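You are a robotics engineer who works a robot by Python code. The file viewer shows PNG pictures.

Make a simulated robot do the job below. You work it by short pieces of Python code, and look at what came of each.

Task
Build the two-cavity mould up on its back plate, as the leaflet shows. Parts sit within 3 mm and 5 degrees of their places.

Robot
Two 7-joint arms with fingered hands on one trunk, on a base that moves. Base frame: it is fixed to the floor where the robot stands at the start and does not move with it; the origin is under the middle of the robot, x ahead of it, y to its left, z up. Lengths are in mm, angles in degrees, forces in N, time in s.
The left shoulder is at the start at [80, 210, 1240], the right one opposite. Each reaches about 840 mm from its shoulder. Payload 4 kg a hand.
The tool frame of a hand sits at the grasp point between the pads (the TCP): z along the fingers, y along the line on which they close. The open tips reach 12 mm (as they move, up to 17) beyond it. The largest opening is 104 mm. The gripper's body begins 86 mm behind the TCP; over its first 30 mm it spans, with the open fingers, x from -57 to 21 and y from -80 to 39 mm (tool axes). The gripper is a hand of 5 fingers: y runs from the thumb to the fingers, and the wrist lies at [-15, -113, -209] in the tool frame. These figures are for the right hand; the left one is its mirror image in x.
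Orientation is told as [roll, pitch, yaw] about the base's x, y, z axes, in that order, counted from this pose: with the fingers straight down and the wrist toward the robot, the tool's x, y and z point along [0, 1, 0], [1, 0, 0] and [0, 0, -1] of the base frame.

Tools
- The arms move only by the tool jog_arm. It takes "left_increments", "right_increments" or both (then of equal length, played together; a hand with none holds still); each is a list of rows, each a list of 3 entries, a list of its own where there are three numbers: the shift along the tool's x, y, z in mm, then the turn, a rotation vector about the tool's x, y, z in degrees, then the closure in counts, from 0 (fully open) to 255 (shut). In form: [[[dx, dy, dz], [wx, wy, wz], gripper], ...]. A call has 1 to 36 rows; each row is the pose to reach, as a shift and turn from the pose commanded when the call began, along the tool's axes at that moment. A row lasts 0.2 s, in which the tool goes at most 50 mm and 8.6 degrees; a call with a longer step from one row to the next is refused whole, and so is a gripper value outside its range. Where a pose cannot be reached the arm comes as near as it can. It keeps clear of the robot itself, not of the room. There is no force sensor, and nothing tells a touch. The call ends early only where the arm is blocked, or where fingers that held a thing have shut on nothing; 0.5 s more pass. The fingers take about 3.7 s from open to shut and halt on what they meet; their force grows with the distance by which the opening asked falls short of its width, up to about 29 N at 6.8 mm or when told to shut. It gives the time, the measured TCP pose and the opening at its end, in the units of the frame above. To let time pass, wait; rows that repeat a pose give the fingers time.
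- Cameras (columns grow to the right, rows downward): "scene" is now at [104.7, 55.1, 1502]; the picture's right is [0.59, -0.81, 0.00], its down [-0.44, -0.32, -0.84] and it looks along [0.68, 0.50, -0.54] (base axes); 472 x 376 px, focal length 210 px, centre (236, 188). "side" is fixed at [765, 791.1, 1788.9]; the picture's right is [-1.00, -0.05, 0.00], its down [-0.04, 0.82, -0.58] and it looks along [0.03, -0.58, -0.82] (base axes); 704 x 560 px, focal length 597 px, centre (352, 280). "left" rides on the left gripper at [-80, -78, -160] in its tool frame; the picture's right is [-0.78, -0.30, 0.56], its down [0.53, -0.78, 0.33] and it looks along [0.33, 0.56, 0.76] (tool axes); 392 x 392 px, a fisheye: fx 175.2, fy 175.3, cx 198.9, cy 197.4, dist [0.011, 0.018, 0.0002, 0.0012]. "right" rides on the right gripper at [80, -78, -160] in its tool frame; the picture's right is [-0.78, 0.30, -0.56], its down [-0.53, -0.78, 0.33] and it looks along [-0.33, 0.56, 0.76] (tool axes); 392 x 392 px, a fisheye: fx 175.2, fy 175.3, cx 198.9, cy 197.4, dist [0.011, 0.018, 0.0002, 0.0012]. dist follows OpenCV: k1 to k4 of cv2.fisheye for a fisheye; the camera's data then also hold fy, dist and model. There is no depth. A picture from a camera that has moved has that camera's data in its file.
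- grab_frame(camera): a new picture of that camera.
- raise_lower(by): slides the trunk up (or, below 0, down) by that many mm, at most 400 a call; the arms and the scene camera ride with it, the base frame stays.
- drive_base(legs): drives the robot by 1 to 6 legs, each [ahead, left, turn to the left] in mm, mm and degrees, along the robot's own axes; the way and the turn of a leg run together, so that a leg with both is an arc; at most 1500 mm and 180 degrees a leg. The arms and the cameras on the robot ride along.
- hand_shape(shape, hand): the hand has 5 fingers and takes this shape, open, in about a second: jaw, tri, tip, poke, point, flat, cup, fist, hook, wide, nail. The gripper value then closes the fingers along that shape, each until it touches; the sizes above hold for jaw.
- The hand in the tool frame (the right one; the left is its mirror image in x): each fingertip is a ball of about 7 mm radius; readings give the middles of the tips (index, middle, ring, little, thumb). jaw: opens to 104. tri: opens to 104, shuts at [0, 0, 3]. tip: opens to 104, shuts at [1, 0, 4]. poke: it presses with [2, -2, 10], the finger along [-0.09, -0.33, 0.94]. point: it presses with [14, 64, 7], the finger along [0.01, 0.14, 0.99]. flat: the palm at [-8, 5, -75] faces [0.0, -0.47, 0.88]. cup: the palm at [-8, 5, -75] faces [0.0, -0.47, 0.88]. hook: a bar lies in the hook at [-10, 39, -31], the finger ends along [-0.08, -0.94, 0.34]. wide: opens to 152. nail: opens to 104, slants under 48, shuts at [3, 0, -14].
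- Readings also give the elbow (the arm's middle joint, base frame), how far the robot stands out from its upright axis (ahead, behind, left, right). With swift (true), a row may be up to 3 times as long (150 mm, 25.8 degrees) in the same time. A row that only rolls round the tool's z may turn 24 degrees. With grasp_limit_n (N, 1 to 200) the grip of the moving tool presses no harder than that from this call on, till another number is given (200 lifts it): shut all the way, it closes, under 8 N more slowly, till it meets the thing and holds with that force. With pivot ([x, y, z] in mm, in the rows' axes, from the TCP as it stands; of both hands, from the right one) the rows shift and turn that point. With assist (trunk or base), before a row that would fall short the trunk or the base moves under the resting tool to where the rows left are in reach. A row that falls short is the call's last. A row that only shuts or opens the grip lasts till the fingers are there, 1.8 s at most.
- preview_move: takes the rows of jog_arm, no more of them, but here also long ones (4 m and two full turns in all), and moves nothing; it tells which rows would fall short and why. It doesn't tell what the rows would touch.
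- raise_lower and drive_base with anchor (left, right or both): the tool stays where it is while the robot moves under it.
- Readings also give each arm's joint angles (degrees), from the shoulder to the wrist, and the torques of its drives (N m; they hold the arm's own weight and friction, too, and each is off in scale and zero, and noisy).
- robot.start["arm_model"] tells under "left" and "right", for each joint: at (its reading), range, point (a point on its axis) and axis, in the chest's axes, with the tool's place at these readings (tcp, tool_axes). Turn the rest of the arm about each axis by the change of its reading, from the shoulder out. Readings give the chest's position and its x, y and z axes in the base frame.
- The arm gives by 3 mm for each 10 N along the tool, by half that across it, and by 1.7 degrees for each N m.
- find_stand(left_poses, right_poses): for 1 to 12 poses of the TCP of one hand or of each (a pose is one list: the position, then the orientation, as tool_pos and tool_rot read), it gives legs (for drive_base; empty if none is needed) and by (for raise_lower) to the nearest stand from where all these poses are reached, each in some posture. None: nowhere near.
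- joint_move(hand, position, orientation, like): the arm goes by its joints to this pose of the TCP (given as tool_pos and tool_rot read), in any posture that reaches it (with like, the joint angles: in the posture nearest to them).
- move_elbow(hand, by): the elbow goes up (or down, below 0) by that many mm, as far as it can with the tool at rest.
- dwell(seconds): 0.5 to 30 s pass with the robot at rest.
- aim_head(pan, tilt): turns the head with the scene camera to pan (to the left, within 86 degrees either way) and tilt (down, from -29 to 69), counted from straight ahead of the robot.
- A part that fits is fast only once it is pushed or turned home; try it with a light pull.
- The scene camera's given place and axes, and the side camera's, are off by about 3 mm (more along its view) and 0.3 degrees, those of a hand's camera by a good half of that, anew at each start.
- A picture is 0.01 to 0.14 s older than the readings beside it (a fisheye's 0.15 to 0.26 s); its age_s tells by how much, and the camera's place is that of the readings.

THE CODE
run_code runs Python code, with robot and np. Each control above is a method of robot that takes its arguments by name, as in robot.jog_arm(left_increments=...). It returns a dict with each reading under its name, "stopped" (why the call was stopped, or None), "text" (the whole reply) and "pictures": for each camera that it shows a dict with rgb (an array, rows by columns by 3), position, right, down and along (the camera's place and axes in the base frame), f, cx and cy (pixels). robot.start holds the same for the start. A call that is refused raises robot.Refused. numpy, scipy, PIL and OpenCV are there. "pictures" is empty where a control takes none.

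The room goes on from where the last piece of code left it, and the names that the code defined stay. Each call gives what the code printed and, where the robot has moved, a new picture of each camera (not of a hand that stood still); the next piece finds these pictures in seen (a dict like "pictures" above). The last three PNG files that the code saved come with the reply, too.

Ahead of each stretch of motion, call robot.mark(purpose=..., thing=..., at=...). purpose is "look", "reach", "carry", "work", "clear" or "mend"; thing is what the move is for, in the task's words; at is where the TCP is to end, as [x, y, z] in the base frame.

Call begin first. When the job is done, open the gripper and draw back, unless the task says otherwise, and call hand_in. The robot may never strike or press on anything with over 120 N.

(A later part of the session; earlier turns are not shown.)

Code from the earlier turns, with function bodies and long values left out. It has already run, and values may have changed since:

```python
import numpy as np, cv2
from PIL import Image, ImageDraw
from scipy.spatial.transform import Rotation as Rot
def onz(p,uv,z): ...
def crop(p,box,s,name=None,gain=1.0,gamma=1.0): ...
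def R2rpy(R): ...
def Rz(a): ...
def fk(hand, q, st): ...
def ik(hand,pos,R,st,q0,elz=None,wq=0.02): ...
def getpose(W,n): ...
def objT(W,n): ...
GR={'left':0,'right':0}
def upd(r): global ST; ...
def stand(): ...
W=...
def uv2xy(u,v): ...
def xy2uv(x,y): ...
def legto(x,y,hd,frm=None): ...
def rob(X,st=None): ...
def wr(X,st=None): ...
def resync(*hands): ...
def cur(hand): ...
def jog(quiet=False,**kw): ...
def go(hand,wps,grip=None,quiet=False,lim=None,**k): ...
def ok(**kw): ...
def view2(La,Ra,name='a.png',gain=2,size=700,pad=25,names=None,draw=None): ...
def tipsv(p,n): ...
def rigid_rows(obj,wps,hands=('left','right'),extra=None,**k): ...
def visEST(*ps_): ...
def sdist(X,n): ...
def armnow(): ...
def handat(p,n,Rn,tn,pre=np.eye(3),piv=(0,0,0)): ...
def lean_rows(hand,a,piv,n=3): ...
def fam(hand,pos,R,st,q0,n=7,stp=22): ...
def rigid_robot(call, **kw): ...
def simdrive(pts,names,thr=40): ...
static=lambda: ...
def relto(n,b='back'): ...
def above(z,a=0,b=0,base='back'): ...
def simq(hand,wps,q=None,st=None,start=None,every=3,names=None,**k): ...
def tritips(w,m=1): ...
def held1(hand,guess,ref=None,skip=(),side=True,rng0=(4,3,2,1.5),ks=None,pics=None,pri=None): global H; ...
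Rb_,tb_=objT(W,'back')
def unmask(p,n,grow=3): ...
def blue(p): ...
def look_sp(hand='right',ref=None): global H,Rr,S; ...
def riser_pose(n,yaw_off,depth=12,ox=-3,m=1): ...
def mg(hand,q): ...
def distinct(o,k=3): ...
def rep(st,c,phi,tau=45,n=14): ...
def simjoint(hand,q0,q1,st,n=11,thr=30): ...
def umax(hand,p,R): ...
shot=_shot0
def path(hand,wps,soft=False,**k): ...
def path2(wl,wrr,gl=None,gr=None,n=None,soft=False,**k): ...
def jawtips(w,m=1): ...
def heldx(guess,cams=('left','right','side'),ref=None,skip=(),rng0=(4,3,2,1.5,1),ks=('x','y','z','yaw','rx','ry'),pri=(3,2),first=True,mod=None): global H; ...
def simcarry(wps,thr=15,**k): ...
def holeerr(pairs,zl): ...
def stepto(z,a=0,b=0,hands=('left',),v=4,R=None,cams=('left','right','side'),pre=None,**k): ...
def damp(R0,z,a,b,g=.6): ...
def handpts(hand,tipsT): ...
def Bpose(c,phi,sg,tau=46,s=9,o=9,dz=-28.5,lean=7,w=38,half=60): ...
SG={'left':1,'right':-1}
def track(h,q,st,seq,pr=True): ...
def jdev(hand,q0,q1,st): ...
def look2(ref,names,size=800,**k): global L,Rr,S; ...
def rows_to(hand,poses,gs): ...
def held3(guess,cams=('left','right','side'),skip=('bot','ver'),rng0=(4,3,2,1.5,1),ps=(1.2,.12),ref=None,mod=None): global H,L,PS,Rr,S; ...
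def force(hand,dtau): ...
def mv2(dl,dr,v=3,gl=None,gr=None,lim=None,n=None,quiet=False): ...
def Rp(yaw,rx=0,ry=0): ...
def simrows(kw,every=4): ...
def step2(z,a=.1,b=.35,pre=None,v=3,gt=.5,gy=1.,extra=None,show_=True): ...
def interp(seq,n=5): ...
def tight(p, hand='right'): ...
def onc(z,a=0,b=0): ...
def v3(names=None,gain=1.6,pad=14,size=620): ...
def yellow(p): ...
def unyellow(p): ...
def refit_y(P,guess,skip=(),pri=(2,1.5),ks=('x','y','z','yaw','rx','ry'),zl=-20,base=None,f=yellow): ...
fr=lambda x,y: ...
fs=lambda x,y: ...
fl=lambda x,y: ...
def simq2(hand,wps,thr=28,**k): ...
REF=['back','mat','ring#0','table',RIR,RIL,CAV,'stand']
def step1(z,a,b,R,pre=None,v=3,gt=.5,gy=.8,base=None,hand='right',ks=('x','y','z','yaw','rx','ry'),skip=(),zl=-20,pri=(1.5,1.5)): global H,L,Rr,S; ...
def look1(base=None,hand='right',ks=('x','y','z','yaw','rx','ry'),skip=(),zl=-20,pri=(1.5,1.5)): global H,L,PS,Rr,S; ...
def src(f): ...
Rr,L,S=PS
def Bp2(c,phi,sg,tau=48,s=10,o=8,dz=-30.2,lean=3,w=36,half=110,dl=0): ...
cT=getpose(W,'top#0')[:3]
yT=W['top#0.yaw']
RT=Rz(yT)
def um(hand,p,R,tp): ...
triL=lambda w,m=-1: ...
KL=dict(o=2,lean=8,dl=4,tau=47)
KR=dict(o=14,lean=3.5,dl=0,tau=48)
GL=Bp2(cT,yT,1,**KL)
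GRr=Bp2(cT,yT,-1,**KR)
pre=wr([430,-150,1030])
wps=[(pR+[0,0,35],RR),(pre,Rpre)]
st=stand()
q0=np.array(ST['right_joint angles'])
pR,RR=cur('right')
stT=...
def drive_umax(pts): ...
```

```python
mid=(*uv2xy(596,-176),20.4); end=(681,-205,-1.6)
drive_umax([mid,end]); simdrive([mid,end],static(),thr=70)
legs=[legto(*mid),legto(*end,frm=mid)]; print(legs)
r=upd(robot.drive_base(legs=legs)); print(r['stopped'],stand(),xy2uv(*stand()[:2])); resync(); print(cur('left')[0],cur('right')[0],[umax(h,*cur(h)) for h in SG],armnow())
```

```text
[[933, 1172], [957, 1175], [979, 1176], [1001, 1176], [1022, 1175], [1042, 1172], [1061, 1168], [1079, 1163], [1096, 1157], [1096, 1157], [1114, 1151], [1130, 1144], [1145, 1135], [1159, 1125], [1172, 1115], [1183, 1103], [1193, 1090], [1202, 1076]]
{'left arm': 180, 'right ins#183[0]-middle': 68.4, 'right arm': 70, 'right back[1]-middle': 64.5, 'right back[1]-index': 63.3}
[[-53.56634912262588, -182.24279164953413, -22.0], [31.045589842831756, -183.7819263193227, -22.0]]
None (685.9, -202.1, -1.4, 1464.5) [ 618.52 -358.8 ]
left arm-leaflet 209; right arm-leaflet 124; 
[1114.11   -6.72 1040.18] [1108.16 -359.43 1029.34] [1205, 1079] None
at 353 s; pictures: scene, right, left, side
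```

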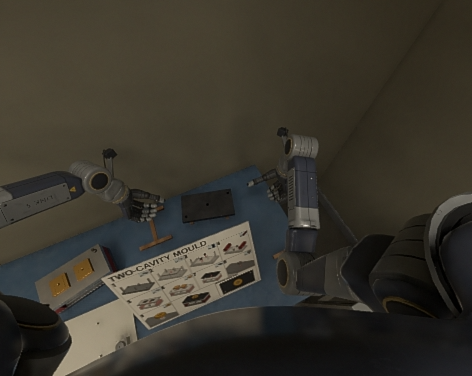

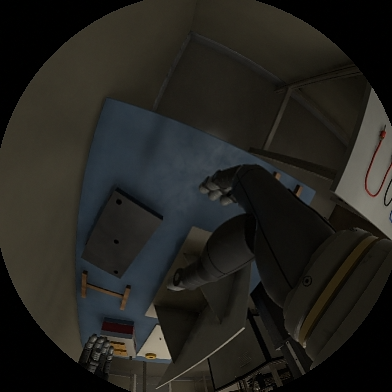

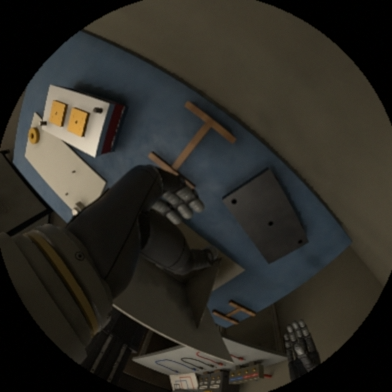

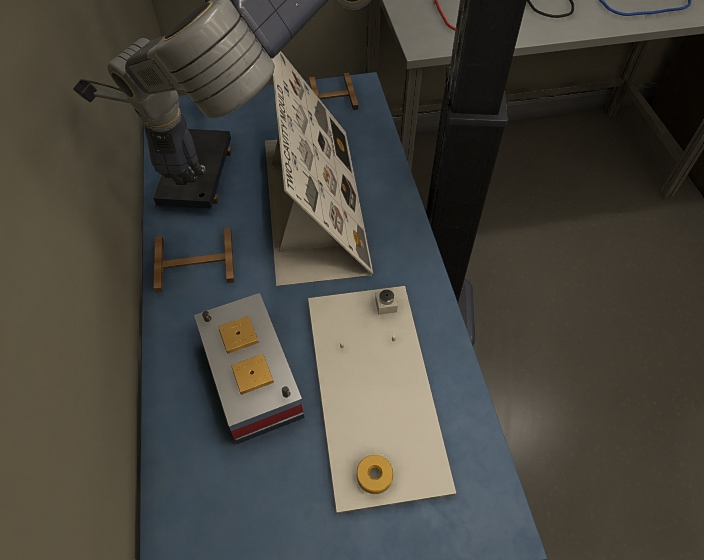

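```python
st=stand(); q0=np.array(ST['right_joint angles'])
hovR=Bp2(cT,yT,-1,s=-25,w=44,dz=35,**KR)
for qq in ([0,30,-30,55,25,-70,98.],[14,32,-56,55,41,-64,105.]):
    q2=ik('right',*hovR,st,np.array(qq))[0]; print(q2.round(0),jdev('right',q0,q2,st)); simjoint('right',q0,q2,st,n=6)
    track('right',q2,st,interp([('',hovR),('pre',Bp2(cT,yT,-1,s=-12,w=44,**KR)),('grasp',GRr),('lift',(GRr[0]+[-35,0,110],GRr[1]))]))
print('direct'); track('right',q0,st,interp([('',cur('right')),('pre',Bp2(cT,yT,-1,s=-12,w=44,**KR)),('grasp',GRr),('lift',(GRr[0]+[-35,0,110],GRr[1]))]))
```

```text
[  8.  22. -27.  59.  20. -73. 103.] (np.float64(42.0), np.float64(44.0))
0.0 [1107. -361. 1031.] [  0.  48. -91.] el [ 810. -366. 1172.] leaf 124 umax 1077 []
0.2 [1137. -329. 1020.] [  4.  49. -86.] el [ 821. -376. 1172.] leaf 112 umax 1107 []
0.4 [1158. -303. 1004.] [  7.  50. -84.] el [ 831. -388. 1173.] leaf 103 umax 1130 []
0.6 [1171. -284.  982.] [  8.  50. -83.] el [ 840. -402. 1174.] leaf 95 umax 1145 []
0.8 [1176. -275.  953.] [  7.  49. -84.] el [ 848. -419. 1176.] leaf 88 umax 1152 []
1.0 [1172. -280.  917.] [  5.  48. -88.] el [ 853. -437. 1179.] leaf 84 umax 1149 []
   right pre [  2.  25. -27.  41.  24. -58. 102.] 0.0 el [ 748. -623.] 1186.0 leaf 63 umax 1152
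   right grasp [ -2.  27. -28.  38.  24. -57. 105.] 0.0 el [ 757. -619.] 1189.0 leaf 53 umax 1158
   right lift [  5.  16. -28.  74.  16. -81. 110.] 0.0 el [ 699. -613.] 1171.0 leaf 74 umax 1124
[ 23.  27. -57.  59.  32. -69. 112.] (np.float64(87.0), np.float64(89.0))
0.0 [1107. -361. 1031.] [  0.  48. -91.] el [ 810. -366. 1172.] leaf 124 umax 1077 []
0.2 [1151. -313. 1034.] [  8.  50. -82.] el [ 828. -379. 1173.] leaf 112 umax 1118 []
0.4 [1178. -274. 1028.] [ 13.  51. -77.] el [ 845. -397. 1176.] leaf 107 umax 1147 []
0.6 [1191. -253. 1008.] [ 14.  51. -76.] el [ 859. -422. 1180.] leaf 105 umax 1163 []
0.8 [1189. -253.  970.] [ 11.  50. -80.] el [ 868. -450. 1186.] leaf 103 umax 1164 []
1.0 [1172. -280.  917.] [  5.  48. -88.] el [ 871. -482. 1193.] leaf 103 umax 1149 []
   right pre [ 13.  30. -55.  41.  38. -55. 109.] 0.0 el [ 758. -661.] 1199.0 leaf 79 umax 1152
   right grasp [  8.  31. -55.  38.  39. -53. 112.] 0.0 el [ 769. -654.] 1202.0 leaf 69 umax 1158
   right lift [ 25.  22. -58.  74.  26. -78. 118.] 0.0 el [ 709. -661.] 1182.0 leaf 88 umax 1124
direct
   right pre [-31.  27.  42.  41.  -8. -60.  86.] 0.0 el [ 759. -535.] 1191.0 leaf 28 umax 1152
   right grasp [-32.  29.  41.  38.  -8. -59.  88.] 0.0 el [ 763. -531.] 1194.0 leaf 20 umax 1158
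   right lift [-46.  18.  41.  74.  -1. -83.  96.] 0.0 el [ 701. -532.] 1174.0 leaf 57 umax 1124
at 353 s; pictures: none, as the robot has not moved
```

```python
r=upd(robot.joint_move(hand='right',position=hovR[0].round(1).tolist(),orientation=np.round(R2rpy(hovR[1]),2).tolist(),like=[15,24,-42,59,26,-71,108]))
resync(); print(r['stopped'],ST['right_joint angles'],cur('right')[0]); armnow()
preL=Bp2(cT,yT,1,s=-16,w=44,dz=-20,**{**KL,'o':-3}); preR=Bp2(cT,yT,-1,s=-16,w=44,dz=-20,**KR)
kw=path2([preL],[preR],147,147,v=22,soft=True); print(len(kw['left_increments']),[r_[2] for r_ in kw['right_increments']],ok(**kw)); simrows(kw,2)
```

```text
None [14.5, 23.0, -38.7, 60.0, 24.2, -71.9, 106.2] [1173.07 -280.19  917.18]
left arm-leaflet 208; right arm-leaflet 91; 
11 [147, 147, 147, 147, 147, 147, 147, 147, 147, 147, 147] True
   left 0 [  56.   78. -124.   90.  -94.   49.  -54.] 0.0 el [965.  28.] 1415.0 leaf 201 umax 1205
   left 2 [  53.   73. -126.   84.  -98.   45.  -52.] 0.0 el [972.  12.] 1388.0 leaf 176 umax 1206
   left 4 [  49.   67. -128.   77. -102.   41.  -51.] 0.0 el [976.  -7.] 1360.0 leaf 154 umax 1207
   left 6 [  45.   61. -128.   69. -104.   36.  -50.] 0.0 el [977. -29.] 1332.0 leaf 134 umax 1209
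   left 8 [  40.   55. -127.   59. -105.   32.  -52.] 0.0 el [974. -55.] 1304.0 leaf 115 umax 1210
   left 10 [  39.   54. -126.   56. -105.   31.  -53.] 0.0 el [973. -62.] 1297.0 leaf 110 umax 1210
   right 0 [ 14.  24. -39.  58.  25. -71. 106.] 0.0 el [ 728. -645.] 1182.0 leaf 91 umax 1150
   right 2 [ 13.  24. -39.  56.  25. -69. 106.] 0.0 el [ 731. -644.] 1183.0 leaf 86 umax 1151
   right 4 [ 12.  24. -39.  52.  26. -66. 106.] 0.0 el [ 734. -643.] 1183.0 leaf 82 umax 1151
   right 6 [ 10.  25. -39.  49.  26. -63. 106.] 0.0 el [ 738. -642.] 1185.0 leaf 78 umax 1151
   right 8 [  9.  26. -39.  46.  27. -61. 105.] 0.0 el [ 743. -641.] 1186.0 leaf 74 umax 1151
   right 10 [  8.  26. -39.  45.  28. -60. 105.] 0.0 el [ 744. -641.] 1186.0 leaf 73 umax 1151
at 359 s; pictures: scene, right, side
```

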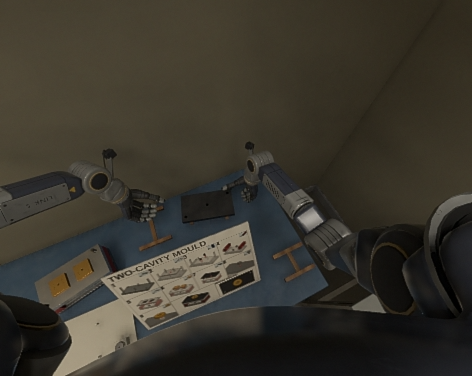

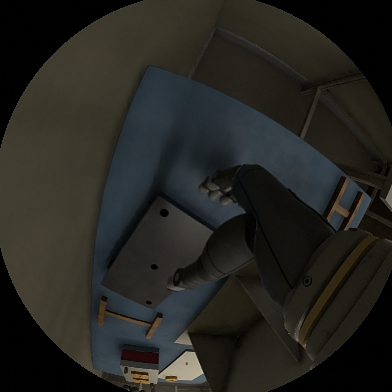

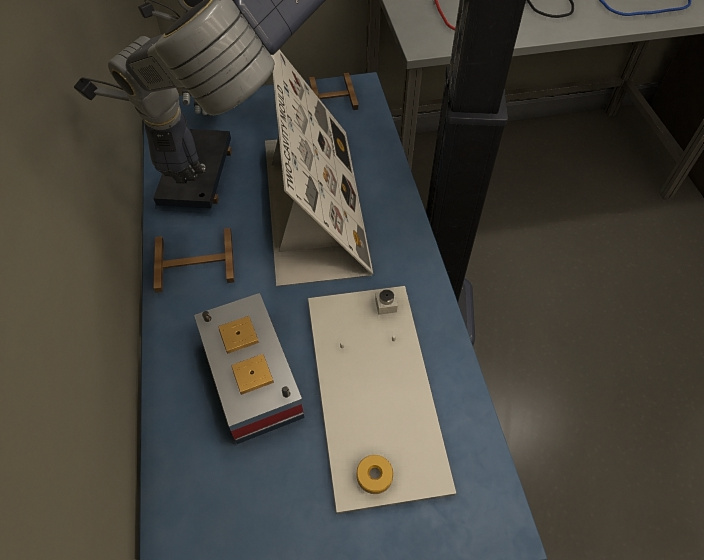

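```python
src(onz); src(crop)
S,L=shot('side','left')
crop(S,(135,170,255,300),7,'a.png') if False else None
im=Image.fromarray(np.clip(S['rgb'][170:300,135:255]*1.6,0,255).astype(np.uint8)).resize((960,1040),Image.LANCZOS); im.save('a.png')
```

```text
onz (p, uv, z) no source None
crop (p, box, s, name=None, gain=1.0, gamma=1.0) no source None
at 362 s; pictures: a.png
```

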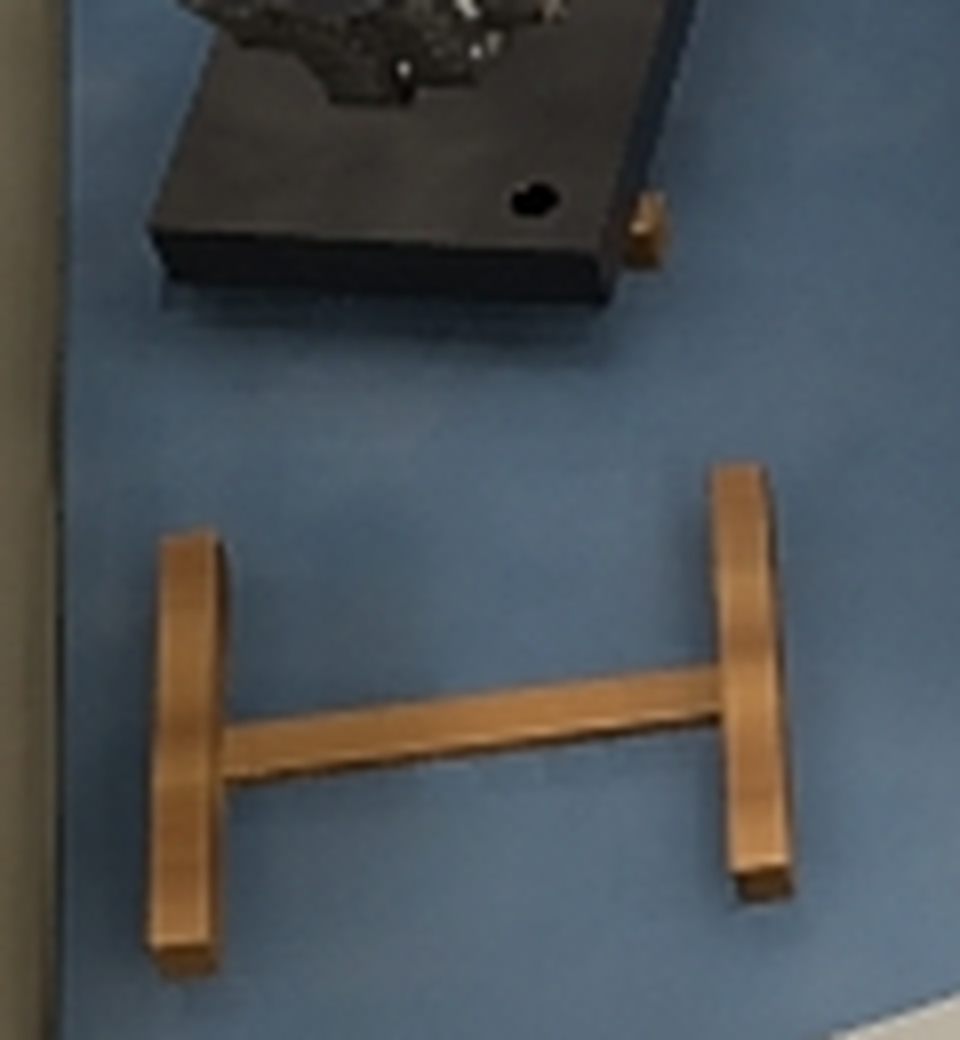

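```python
for uv in [(712,465),(762,463),(162,536),(216,530)]:
    X=onz(S,(135+uv[0]/8,170+uv[1]/8),836.); print(X,((X-cT)@RT).round(1))
hp=handpts('left',jawtips(44,-1)); X=(hp[:,:3]@preL[1].T+preL[0]-cT)@RT
m=(X[:,2]-hp[:,3]<-10); print(np.c_[X,hp[:,3:]][m][::4].round(0))
```

```text
[1069.06    0.9   836.  ] [-97.7 158.8 -22.4]
[1056.19   -0.39  836.  ] [-110.5  157.2  -22.4]
[1206.3    31.22  836.  ] [ 38.6 193.  -22.4]
[1192.89   28.6   836.  ] [ 25.3 190.  -22.4]
[[  3. 127. -19.   6.   0.]
 [  3. 143. -18.   7.   0.]
 [  2. 157.  -8.   8.   0.]
 [-14. 134. -22.   7.   1.]
 [-15. 148. -20.   8.   1.]
 [-18. 168.  -7.   8.   1.]
 [-31. 132. -22.   6.   2.]
 [-32. 145. -23.   7.   2.]
 [-35. 162. -11.   8.   2.]
 [-47. 137. -16.   6.   3.]
 [-49. 151. -16.   7.   3.]
 [-52. 161.  -8.   7.   3.]]
at 362 s; pictures: none, as the robot has not moved
```

```python
jog(**kw)
look2(['top#0'],['top#0'],gain=2.2,pad=25)
for p in (L,Rr): print(p['cam'],tipsv(p,'top#0').round(1).tolist())
armnow()
```

```text
left t 366.2 at [1160.82  -50.64  860.97] [-11.51  46.55  83.99] off [ 0.59  0.56 -0.75] [-0.13  0.11 -0.02] w 44.4
   q [39.1, 54.5, -127.3, 56.9, -104.2, 30.4, -52.3] tau [0.32, 10.36, 2.54, 3.08, 0.02, -0.03, 0.04] el [959.9, 170.3, 1296.8] 
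   tips [[-5.4, 29.0, 4.7], [10.5, 29.2, 3.6], [27.0, 29.4, 0.7], [42.4, 30.9, -11.8], [-0.3, -30.1, 2.6]]
right t 366.2 at [1170.58 -270.83  863.25] [  4.94  47.53 -88.22] off [-1.2  -0.02  1.06] [-0.36  0.18 -0.3 ] w 43.8
   q [8.3, 25.2, -37.9, 46.2, 26.5, -60.7, 106.2] tau [-0.33, 8.13, 0.65, 4.14, 0.08, 0.04, 0.03] el [868.7, -447.4, 1186.1] 
   tips [[5.6, 28.7, 3.6], [-10.8, 29.0, 3.5], [-27.4, 29.9, -0.1], [-42.8, 31.8, -12.7], [0.3, -29.9, 2.9]]
n 389 med|r| 0.08 [('p_left325', 389, 0.08)]
p_left325.tx=1.05(0.41)  p_left325.ty=2.59(0.36)  p_left325.tz=0.68(0.42)  p_left325.wx=0.03(0.10)  p_left325.wy=-0.05(0.10)  p_left325.wz=0.11(0.07)
n 414 med|r| 0.07 [('p_right326', 414, 0.07)]
p_right326.tx=-1.87(0.35)  p_right326.ty=-0.68(0.33)  p_right326.tz=2.63(0.45)  p_right326.wx=-0.01(0.10)  p_right326.wy=-0.10(0.09)  p_right326.wz=-0.02(0.06)
left vis-est [ 0.44 -1.8  -0.43]
right vis-est [ 0.44  0.56 -1.72]
left [[3.2, 124.6, -20.9], [-12.7, 124.5, -22.4], [-29.4, 125.6, -22.9], [-46.3, 134.7, -17.6], [-5.4, 85.3, 22.8]]
right [[19.4, -126.0, -20.8], [3.0, -126.2, -21.9], [-13.7, -129.4, -21.1], [-29.5, -139.9, -15.0], [11.7, -87.1, 22.7]]
left arm-leaflet 113; right arm-leaflet 71;
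at 366 s; pictures: scene, right, left, side, a.png
```

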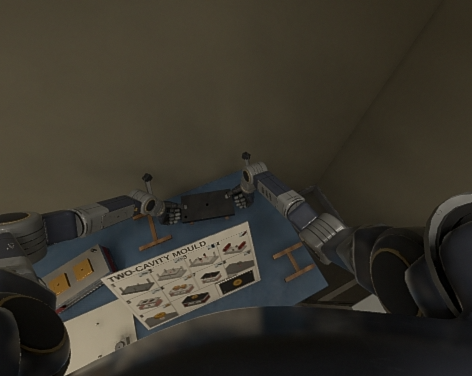

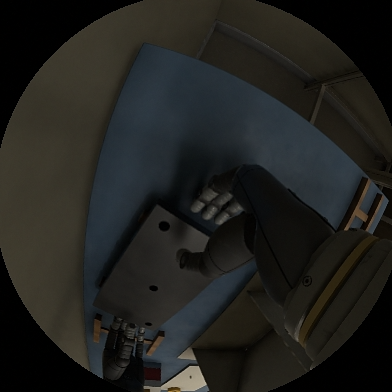

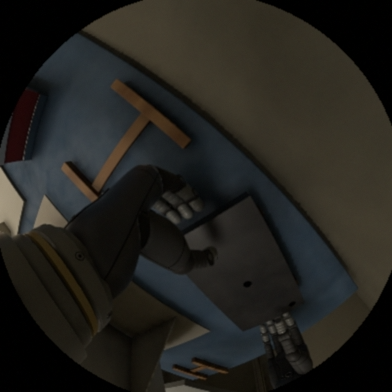

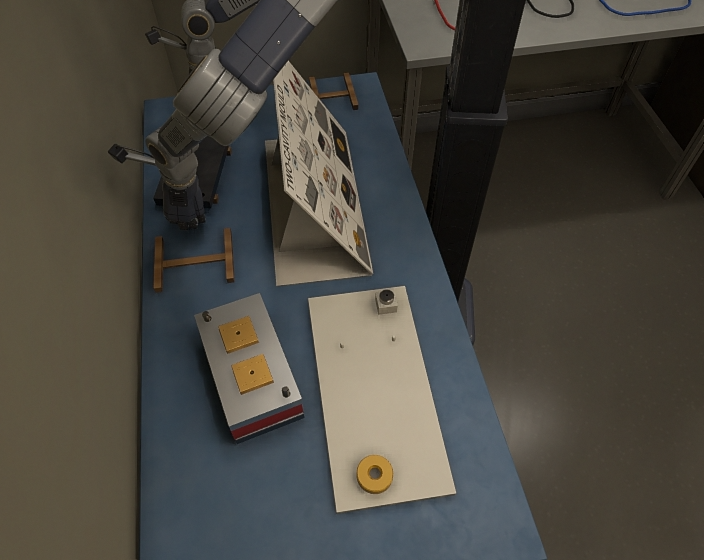

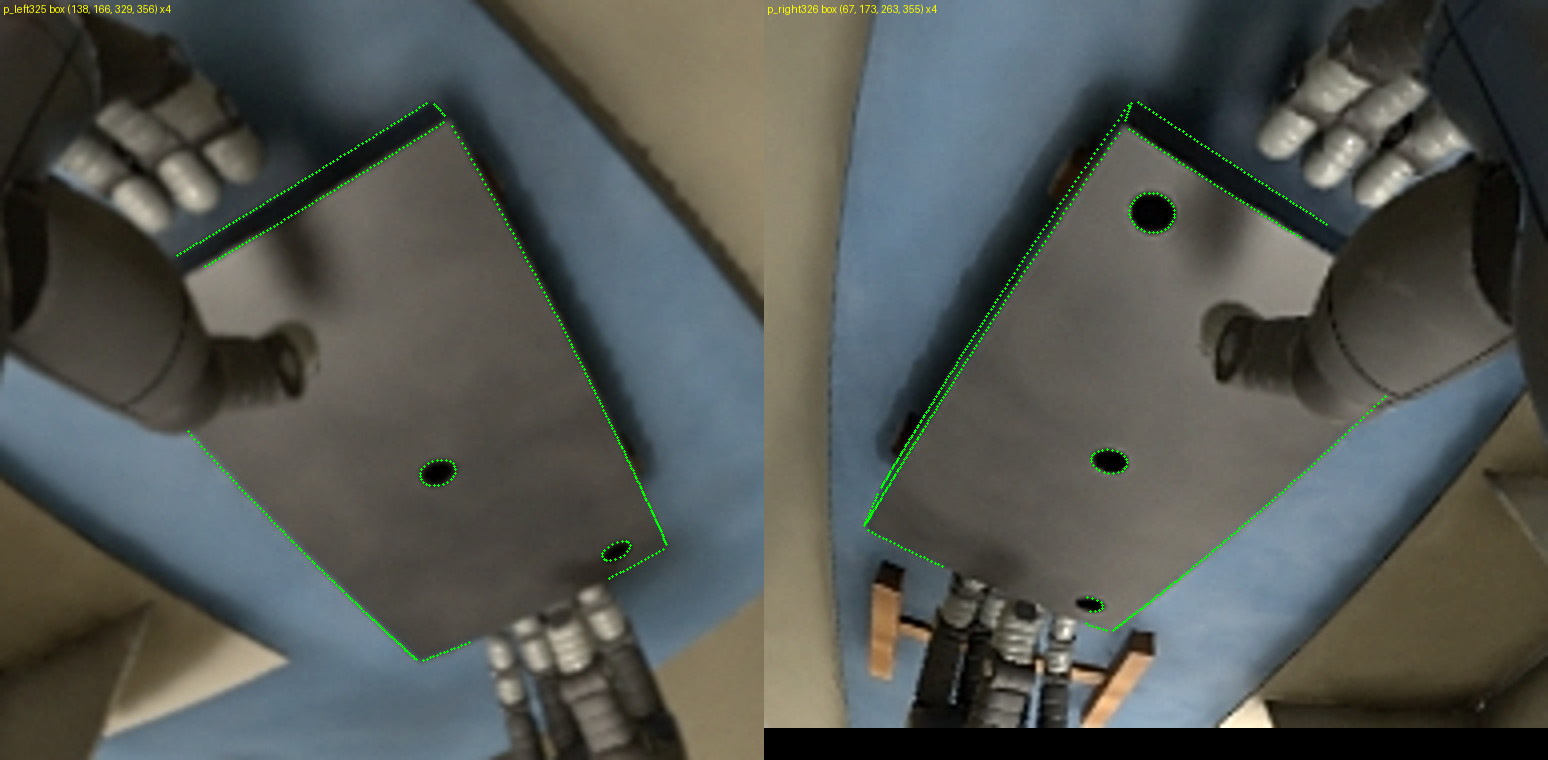

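```python
KL=dict(o=2,lean=7.5,dl=3,tau=47.5); KR=dict(o=14,lean=3.5,dl=0,tau=48)
wl=[Bp2(cT,yT,1,s=-9,w=44,dz=-29.6,**{**KL,'o':-2}),Bp2(cT,yT,1,s=8,w=44,dz=-29.6,**KL)]
wrr=[Bp2(cT,yT,-1,s=-9,w=44,dz=-30,**KR),Bp2(cT,yT,-1,s=8.5,w=44,dz=-30,**KR)]
print([umax('left',*w_) for w_ in wl]); T0={h:np.array(ST[h+'_joint torques']) for h in SG}
kw=path2(wl,wrr,147,147,v=6,blend=3,soft=True); kw['grasp_limit_n']=25; print(len(kw['left_increments']),ok(**{k:v for k,v in kw.items() if k!='grasp_limit_n'}))
jog(**kw)
look2(['top#0'],['top#0'],gain=2.2,pad=15)
for p in (L,Rr): print(p['cam'],tipsv(p,'top#0').round(1).tolist())
armnow()
```

```text
[1212, 1211]
7 True
left t 368.1 at [1163.95  -70.36  855.21] [-10.84  45.97  83.7 ] off [-0.5   4.71  2.92] [1.01 0.02 0.27] w 44.8
   q [34.2, 53.2, -125.7, 53.7, -104.0, 31.1, -51.2] tau [-0.94, 8.83, 2.34, 3.82, 0.18, -0.75, 0.0] el [970.0, 149.8, 1296.3] 
   tips [[-6.4, 30.8, 4.6], [11.0, 28.1, 3.1], [27.0, 29.4, 0.7], [42.4, 30.9, -11.8], [-0.3, -30.1, 2.6]]
right t 368.1 at [1171.96 -248.13  854.53] [  4.96  47.48 -88.17] off [-0.51 -1.82  2.35] [-0.41  0.16 -0.25] w 45.3
   q [3.1, 27.2, -37.6, 41.6, 27.8, -57.8, 108.9] tau [-1.64, 6.88, 0.37, 4.13, 0.91, 0.21, -0.07] el [880.0, -436.0, 1187.7] 
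   tips [[5.8, 31.0, 3.5], [-10.8, 29.0, 3.5], [-27.4, 29.9, -0.1], [-42.8, 31.8, -12.7], [0.3, -29.9, 2.9]]
n 323 med|r| 0.07 [('p_left328', 323, 0.07)]
p_left328.tx=1.52(0.38)  p_left328.ty=0.27(0.37)  p_left328.tz=1.98(0.39)  p_left328.wx=0.10(0.10)  p_left328.wy=-0.07(0.10)  p_left328.wz=0.04(0.07)
n 397 med|r| 0.06 [('p_right329', 397, 0.06)]
p_right329.tx=1.06(0.33)  p_right329.ty=-1.60(0.33)  p_right329.tz=1.75(0.41)  p_right329.wx=-0.01(0.11)  p_right329.wy=-0.06(0.09)  p_right329.wz=-0.02(0.06)
left vis-est [0.58 1.71 0.1 ]
right vis-est [ 0.23 -2.13 -0.3 ]
left [[8.7, 107.5, -29.3], [-8.8, 105.8, -28.6], [-24.9, 107.6, -29.9], [-41.7, 116.8, -24.5], [-1.1, 66.4, 15.1]]
right [[19.9, -106.6, -30.4], [3.2, -105.2, -29.9], [-13.5, -108.4, -29.2], [-29.3, -118.9, -23.0], [11.8, -66.0, 14.6]]
left arm-leaflet 113; right arm-leaflet 59;
at 368 s; pictures: scene, right, left, side, a.png
```

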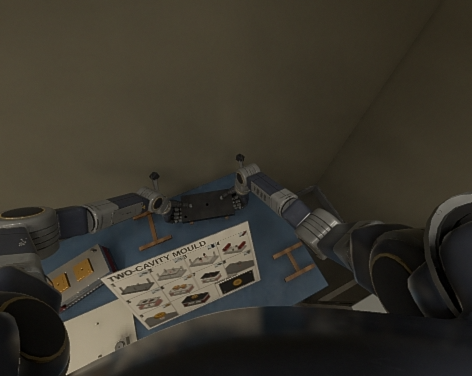

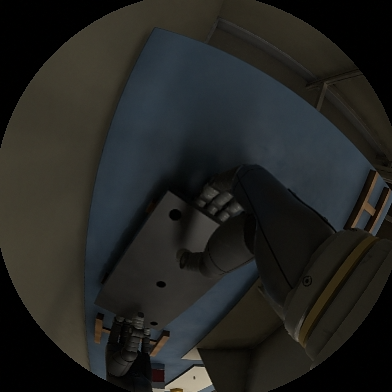

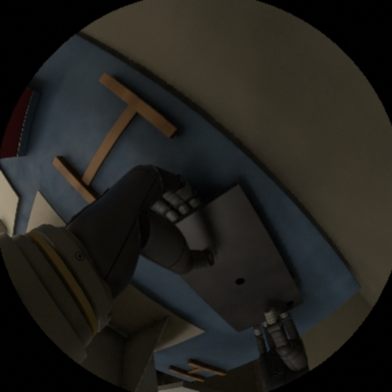

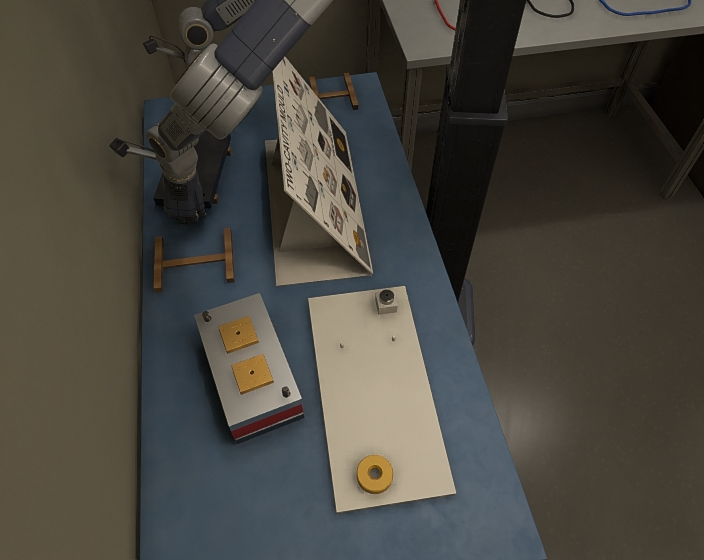

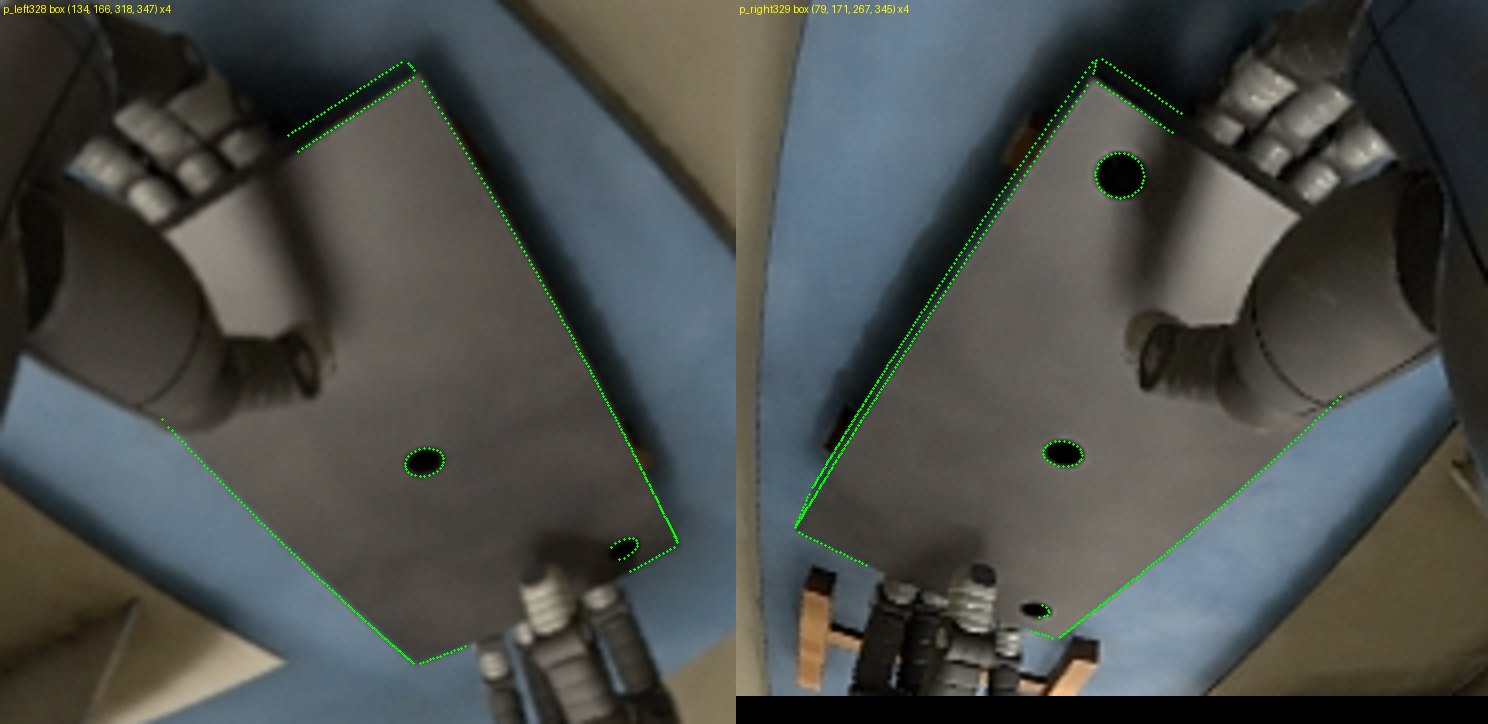

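```python
robot.mark(purpose='carry',thing='top plate',at=(above(84,0,0)[0]+Rb_@[14,-85,-5]).round(1).tolist())
mv2(np.array([0,0,7.]),np.array([0,0,7.]),v=2.5,gl=165,gr=165,lim=25)
H='top#0'; REFA=list(REF)
held3([*(cT+[0,0,5]),yT,0,0],cams=('left','right'),ref=['table','leaf#1'],ps=(.8,.1),skip=())
view2(L,Rr,gain=2.2,pad=15)
```

```text
left t 369.6 at [1165.26  -70.86  857.93] [-10.79  46.71  83.71] off [ 0.43  0.61 -2.62] [-0.13  0.13  0.14] w 38.9
   q [35.3, 53.6, -125.9, 55.0, -103.8, 31.0, -51.6] tau [-1.38, 10.93, 4.67, 5.6, 0.31, -1.26, -0.03] el [968.5, 156.2, 1292.4] 
   tips [[-5.9, 29.7, 4.3], [10.7, 27.0, 3.8], [26.4, 26.6, 1.6], [41.9, 28.0, -11.7], [0.1, -24.2, 2.2]]
right t 369.6 at [1171.55 -249.36  856.88] [  4.67  47.88 -88.43] off [-0.95 -0.2  -2.95] [ 0.15  0.3  -0.2 ] w 36.3
   q [4.0, 26.3, -37.6, 43.6, 27.4, -58.9, 108.8] tau [-1.55, 10.76, 0.7, 6.76, 1.1, 0.61, -0.03] el [878.4, -439.2, 1187.8] 
   tips [[6.8, 26.9, 3.4], [-10.8, 24.3, 3.5], [-27.0, 26.4, -0.3], [-42.7, 27.8, -11.3], [-0.5, -27.1, 2.2]]
n 1080 med|r| 0.06 [('p_left331', 475, 0.06), ('p_right332', 605, 0.06)]
top#184.x=1162.12(0.20)  top#184.y=-160.84(0.32)  top#184.z=863.10(0.39)  top#184.yaw=-1.71(0.06)  top#184.rx=-0.37(0.11)  top#184.ry=-0.50(0.19)
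left vis-est [ 0.38 -0.69 -2.04] tips [[8.4, 106.8, -28.7], [-8.3, 104.4, -28.4], [-24.1, 104.9, -28.5], [-41.0, 114.6, -22.2], [-0.5, 70.7, 10.8]]
right vis-est [-0.04  0.38 -2.48] tips [[20.3, -103.0, -29.6], [2.6, -101.1, -28.6], [-13.6, -105.3, -28.4], [-29.6, -114.4, -22.9], [11.2, -68.0, 11.1]]
top#184 [1162.12 -160.84  863.1    -1.71   -0.37   -0.5 ] rel [ -34.84 -525.42   24.81  -27.32   -0.37   -0.5 ]
at 370 s; pictures: scene, right, left, side, a.png
```

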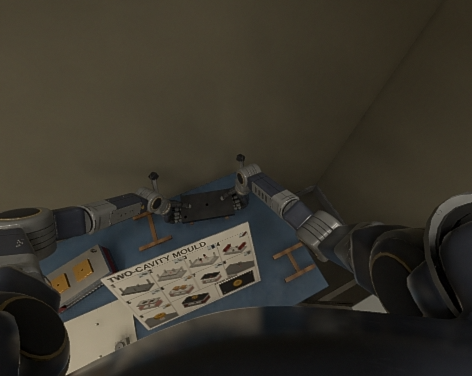

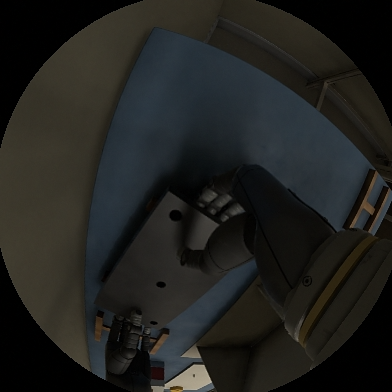

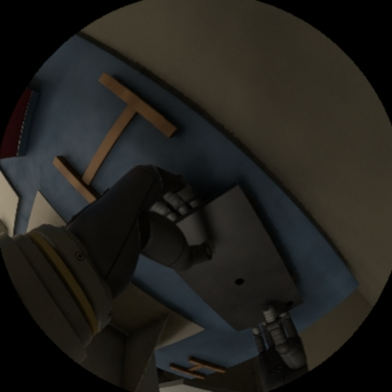

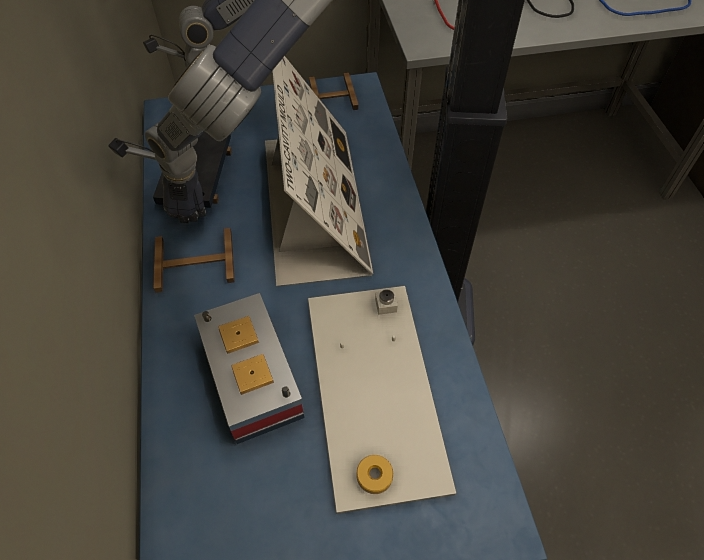

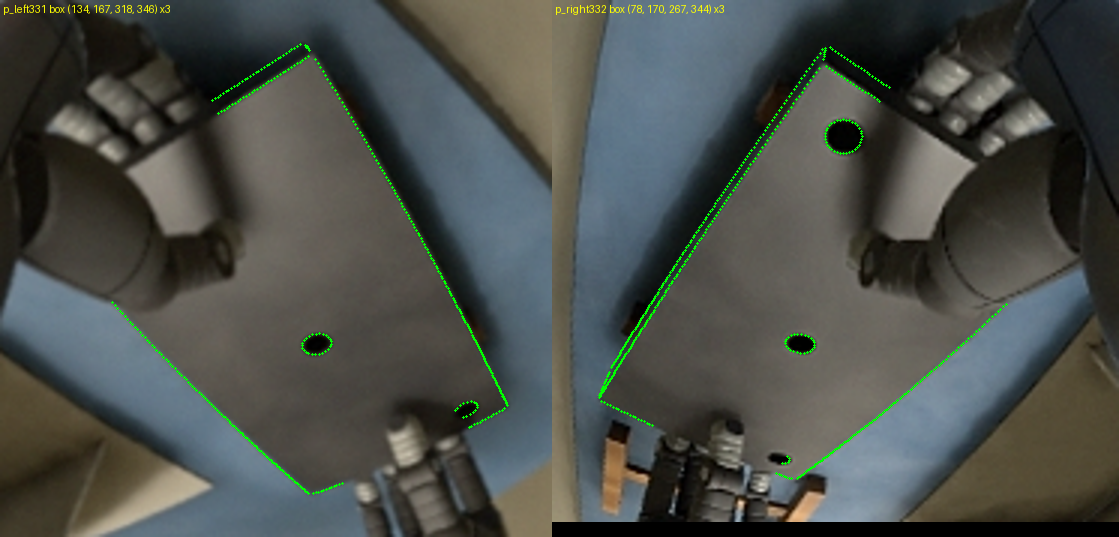

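```python
visEST(L,Rr); Ro,to=objT(W,H); print(rob(to))
tl=wr([430,40,975]); wps=[(to+[0,0,14],Ro),(tl,Rp(W[H+'.yaw']))]
kw=rigid_rows(objT(W,H),wps,v=14,w=1,soft=True); print(len(kw['left_increments']),ok(**kw)); simrows(kw,3)
```

```text
[474.96  53.38 863.1 ]
11 True
   left 0 [  35.   54. -125.   56. -103.   32.  -51.] 0.0 el [981. -77.] 1297.0 leaf 117 umax 1212
   left 3 [  39.   60. -128.   68. -110.   35.  -41.] 0.0 el [988. -55.] 1323.0 leaf 126 umax 1198
   left 6 [  42.   65. -129.   79. -115.   38.  -33.] 0.0 el [989. -37.] 1346.0 leaf 127 umax 1181
   left 9 [  45.   68. -128.   87. -117.   42.  -28.] 0.0 el [990. -24.] 1363.0 leaf 131 umax 1167
   left 10 [  45.   68. -128.   87. -117.   42.  -28.] 0.0 el [990. -24.] 1363.0 leaf 131 umax 1167
   right 0 [  4.  27. -38.  44.  27. -60. 109.] 0.0 el [ 751. -634.] 1187.0 leaf 61 umax 1156
   right 3 [ 10.  22. -38.  58.  23. -69. 110.] 0.0 el [ 725. -634.] 1178.0 leaf 65 umax 1143
   right 6 [ 14.  18. -38.  70.  20. -77. 110.] 0.0 el [ 702. -630.] 1171.0 leaf 74 umax 1126
   right 9 [ 16.  15. -38.  78.  18. -84. 111.] 0.0 el [ 688. -625.] 1168.0 leaf 85 umax 1112
   right 10 [ 16.  15. -38.  79.  18. -84. 111.] 0.0 el [ 688. -624.] 1168.0 leaf 85 umax 1111
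at 370 s; pictures: scene, side
```

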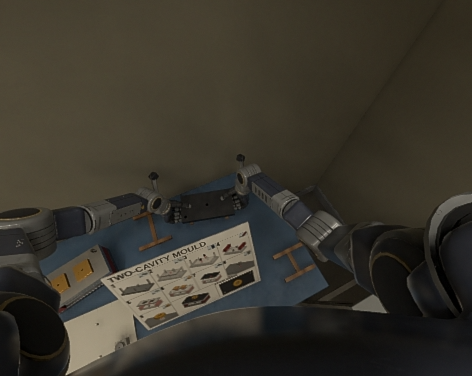

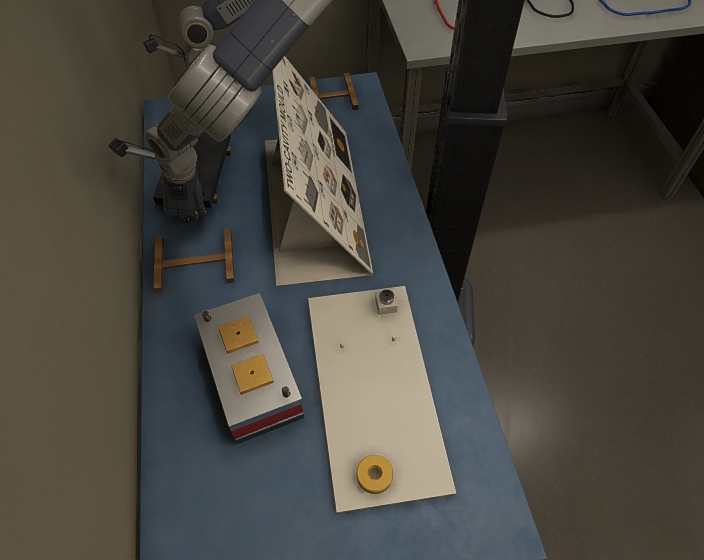

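```python
jog(**kw)
held3([*tl,W[H+'.yaw'],0,0],cams=('left','right'),ref=['table','leaf#1'],ps=(.8,.1),skip=())
view2(L,Rr,gain=2.2,pad=15); visEST(L,Rr)
st=stand(); Ro,to=objT(W,H); rp=rob(to); hd=st[2]+W['back.yaw']-W[H+'.yaw']; end=(*(tb_-Rz(hd)@rp)[:2],hd); print(st,end,xy2uv(*end[:2]))
mid=(*uv2xy(616,-190),12.3)
drive_umax([mid,end]); simdrive([mid,end],static(),thr=70); print([legto(*mid),legto(*end,frm=mid)],legto(*end))
```

```text
left t 372.1 at [1118.55  -84.15  968.65] [-10.34  46.47  84.1 ] off [-1.52  0.02 -1.28] [-0.19 -0.14  0.15] w 38.0
   q [45.8, 68.0, -128.5, 88.2, -118.7, 41.9, -27.2] tau [-0.66, 9.62, 5.37, 5.5, 0.13, -1.19, -0.13] el [960.7, 215.8, 1362.6] 
   tips [[-5.6, 25.7, 4.0], [10.9, 24.7, 3.3], [27.5, 26.2, -0.2], [43.0, 27.8, -11.7], [0.2, -26.2, 1.6]]
right t 372.1 at [1126.09 -259.42  968.35] [  4.32  48.29 -88.36] off [-0.66  1.68  0.96] [ 0.11 -0.07  0.2 ] w 36.2
   q [17.4, 14.5, -39.6, 79.8, 18.7, -84.0, 110.9] tau [-1.47, 7.27, 0.39, 6.99, 0.99, 0.66, 0.12] el [815.4, -449.2, 1168.7] 
   tips [[6.3, 25.9, 3.8], [-10.8, 24.3, 3.5], [-27.0, 26.4, -0.3], [-41.9, 27.8, -12.0], [-0.5, -27.1, 2.2]]
n 1155 med|r| 0.08 [('p_left333', 482, 0.08), ('p_right334', 673, 0.07)]
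top#185.x=1114.87(0.24)  top#185.y=-173.04(0.31)  top#185.z=976.47(0.24)  top#185.yaw=-1.50(0.06)  top#185.rx=0.18(0.10)  top#185.ry=-4.78(0.14)
left vis-est [ 0.52 -0.17  0.09] tips [[7.9, 103.9, -28.6], [-8.6, 102.8, -28.1], [-25.4, 105.6, -27.4], [-41.6, 114.2, -21.3], [2.2, 69.6, 10.5]]
right vis-est [1.04 0.46 0.32] tips [[19.7, -101.0, -31.4], [2.7, -100.1, -29.4], [-13.5, -104.3, -27.9], [-28.2, -114.0, -20.7], [14.3, -66.9, 9.5]]
top#185 [1114.87 -173.04  976.47   -1.5     0.18   -4.78] rel [ -82.72 -516.01  138.18  -27.1     0.18   -4.78]
(686.0, -202.6, -1.4, 1462.2) (np.float64(598.1468262721014), np.float64(106.32610881460911), np.float64(25.703957023613864)) [606.31 -38.36]
[[1167, 1112], [1164, 1119], [1161, 1126], [1158, 1132], [1154, 1137], [1150, 1143], [1145, 1147], [1140, 1152], [1134, 1155], [1134, 1155], [1128, 1158], [1120, 1160], [1113, 1161], [1105, 1162], [1096, 1163], [1087, 1163], [1078, 1163], [1068, 1162]]
{'left arm': 104, 'right arm': 45, 'left cav#168[0]-ring': 38.2, 'left back[1]-middle': 57.0, 'left riser#147[0]-ring': 58.4, 'left back[1]-index': 31.1, 'left ins#183[0]-ring': 28.5, 'left ej[4]-ring': 60.1, 'left cav#168[0]-middle': 37.9, 'left riser#147[0]-middle': 57.8, 'left ej[4]-middle': 30.4, 'left ins#176[0]-ring': 27.8, 'left spring#132[0]-ring': 62.3, 'left ej[2]-middle': 30.4, 'left back[6]-ring': 66.1, 'left spring#137[0]-index': 66.5, 'left ins#183[0]-middle': 29.8, 'left back[4]-ring': 24.0, 'left riser#155[0]-ring': 58.2, 'left back[4]-little': 33.7, 'right cav#168[0]-middle': 37.3, 'right back[1]-index': 26.6, 'left riser#155[0]-middle': 57.7, 'right riser#147[0]-middle': 57.4, 'right riser#147[0]-index': 61.5, 'right ins#183[0]-middle': 44.9, 'left ins#176[0]-middle': 34.4, 'right cav#168[0]-index': 41.6, 'right ej[4]-middle':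 64.2}
[[-26.83157673131886, 167.59506536631238, 13.700000000000001], [4.374541351452339, 152.23048432714967, 13.403957023613863]] [-21.049690152858066, 323.50546170348593, 27.103957023613862]
at 372 s; pictures: scene, right, left, side, a.png
```

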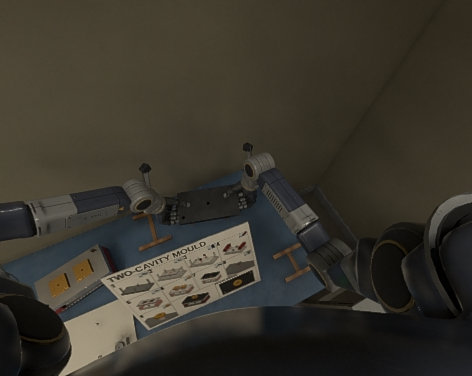

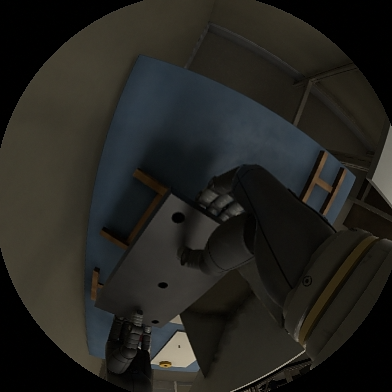

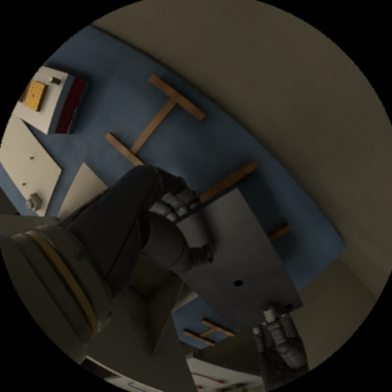

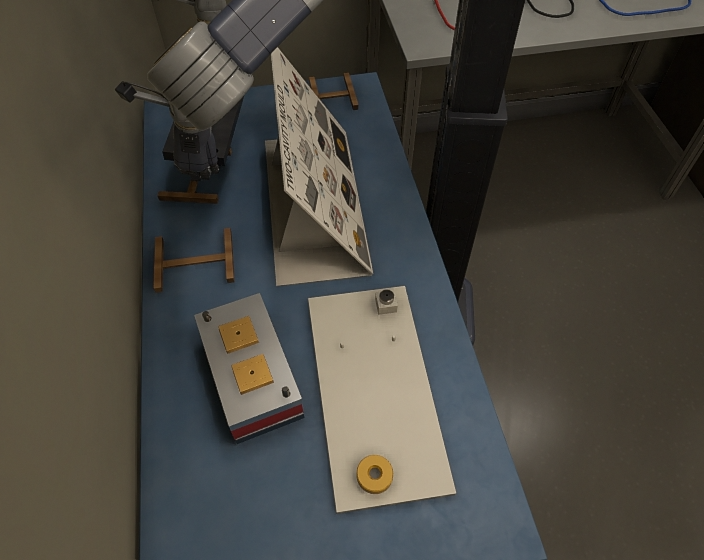

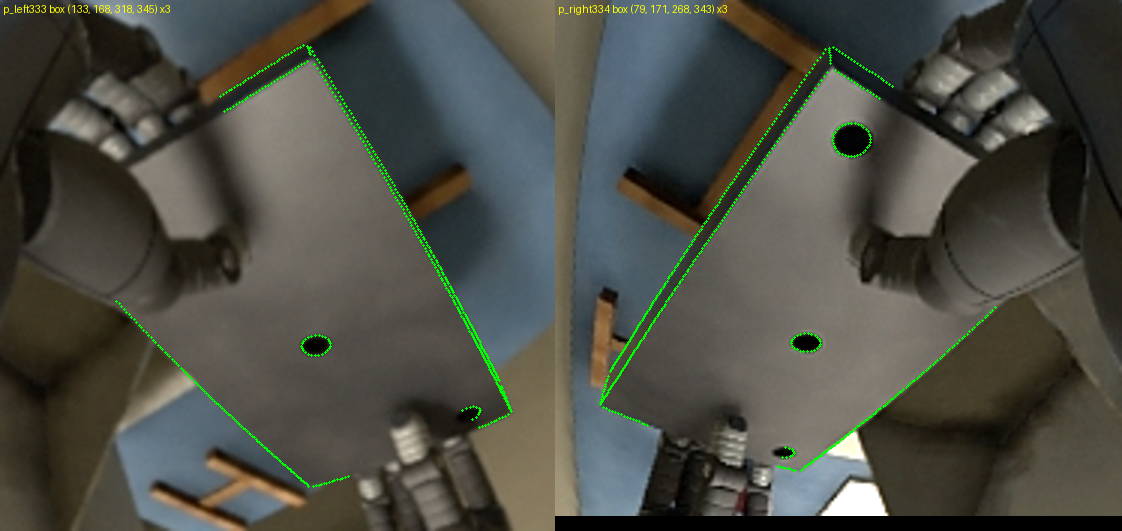

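```python
def unlean(dL,dR,d=(0,0,0),n=4):
    Ro,to=objT(W,H); ax=Ro[:,1]; w_={}
    for h,dd,c in (('left',dL,[-8,104,-24]),('right',dR,[3,-102,-24])):
        p,R=cur(h); Q=Rot.from_rotvec(ax*dd,degrees=True).as_matrix(); pv=to+Ro@c; w_[h]=[(pv+Q@(p-pv)+d,Q@R)]
    return jog(True,**path2(w_['left'],w_['right'],n=n,soft=True))
unlean(5,1.5)
g_=getpose(W,H); g_[5]=-1
held3(g_,cams=('left','right'),ref=['table','leaf#1'],ps=(.8,.1),skip=()); visEST(L,Rr)
for h in SG: print(ST[h+'_joint torques'],ST[h+'_fingertips'])
```

```text
left t 373.6 at [1120.84  -83.94  969.15] [-2.84 46.5  89.3 ] off [-0.61  0.42  0.47] [ 0.03  0.08 -0.17] w 38.0
right t 373.6 at [1125.7  -259.27  968.73] [  2.07  48.29 -89.96] off [-2.23  0.71  0.9 ] [ 0.   -0.04  0.2 ] w 35.4
n 1213 med|r| 0.08 [('p_left335', 507, 0.07), ('p_right336', 706, 0.08)]
top#186.x=1117.00(0.23)  top#186.y=-172.92(0.31)  top#186.z=977.08(0.23)  top#186.yaw=-1.77(0.06)  top#186.rx=-0.17(0.10)  top#186.ry=-0.76(0.14)
left vis-est [ 0.66 -0.65  0.41] tips [[8.3, 103.5, -28.8], [-9.9, 102.1, -28.6], [-26.0, 105.1, -26.8], [-40.3, 114.5, -20.3], [2.5, 68.9, 10.2]]
right vis-est [ 0.69 -0.54  0.17] tips [[19.9, -101.2, -31.0], [2.8, -100.5, -29.8], [-14.8, -103.6, -28.2], [-29.5, -114.2, -23.2], [12.5, -67.3, 9.7]]
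top#186 [1117.   -172.92  977.08   -1.77   -0.17   -0.76] rel [ -80.74 -516.81  138.79  -27.37   -0.17   -0.76]
[-0.56, 10.53, 5.87, 5.26, 0.38, -1.09, 0.01] [[-6.6, 25.8, 4.0], [11.6, 25.1, 4.0], [27.5, 26.2, -0.2], [41.2, 28.3, -12.2], [0.2, -26.2, 1.6]]
[-1.19, 7.95, 0.42, 6.62, 1.22, 0.58, 0.06] [[6.3, 25.9, 3.8], [-10.8, 24.3, 3.5], [-28.4, 25.0, 0.0], [-43.1, 28.1, -11.3], [-0.5, -27.1, 2.2]]
at 374 s; pictures: scene, left, side
```

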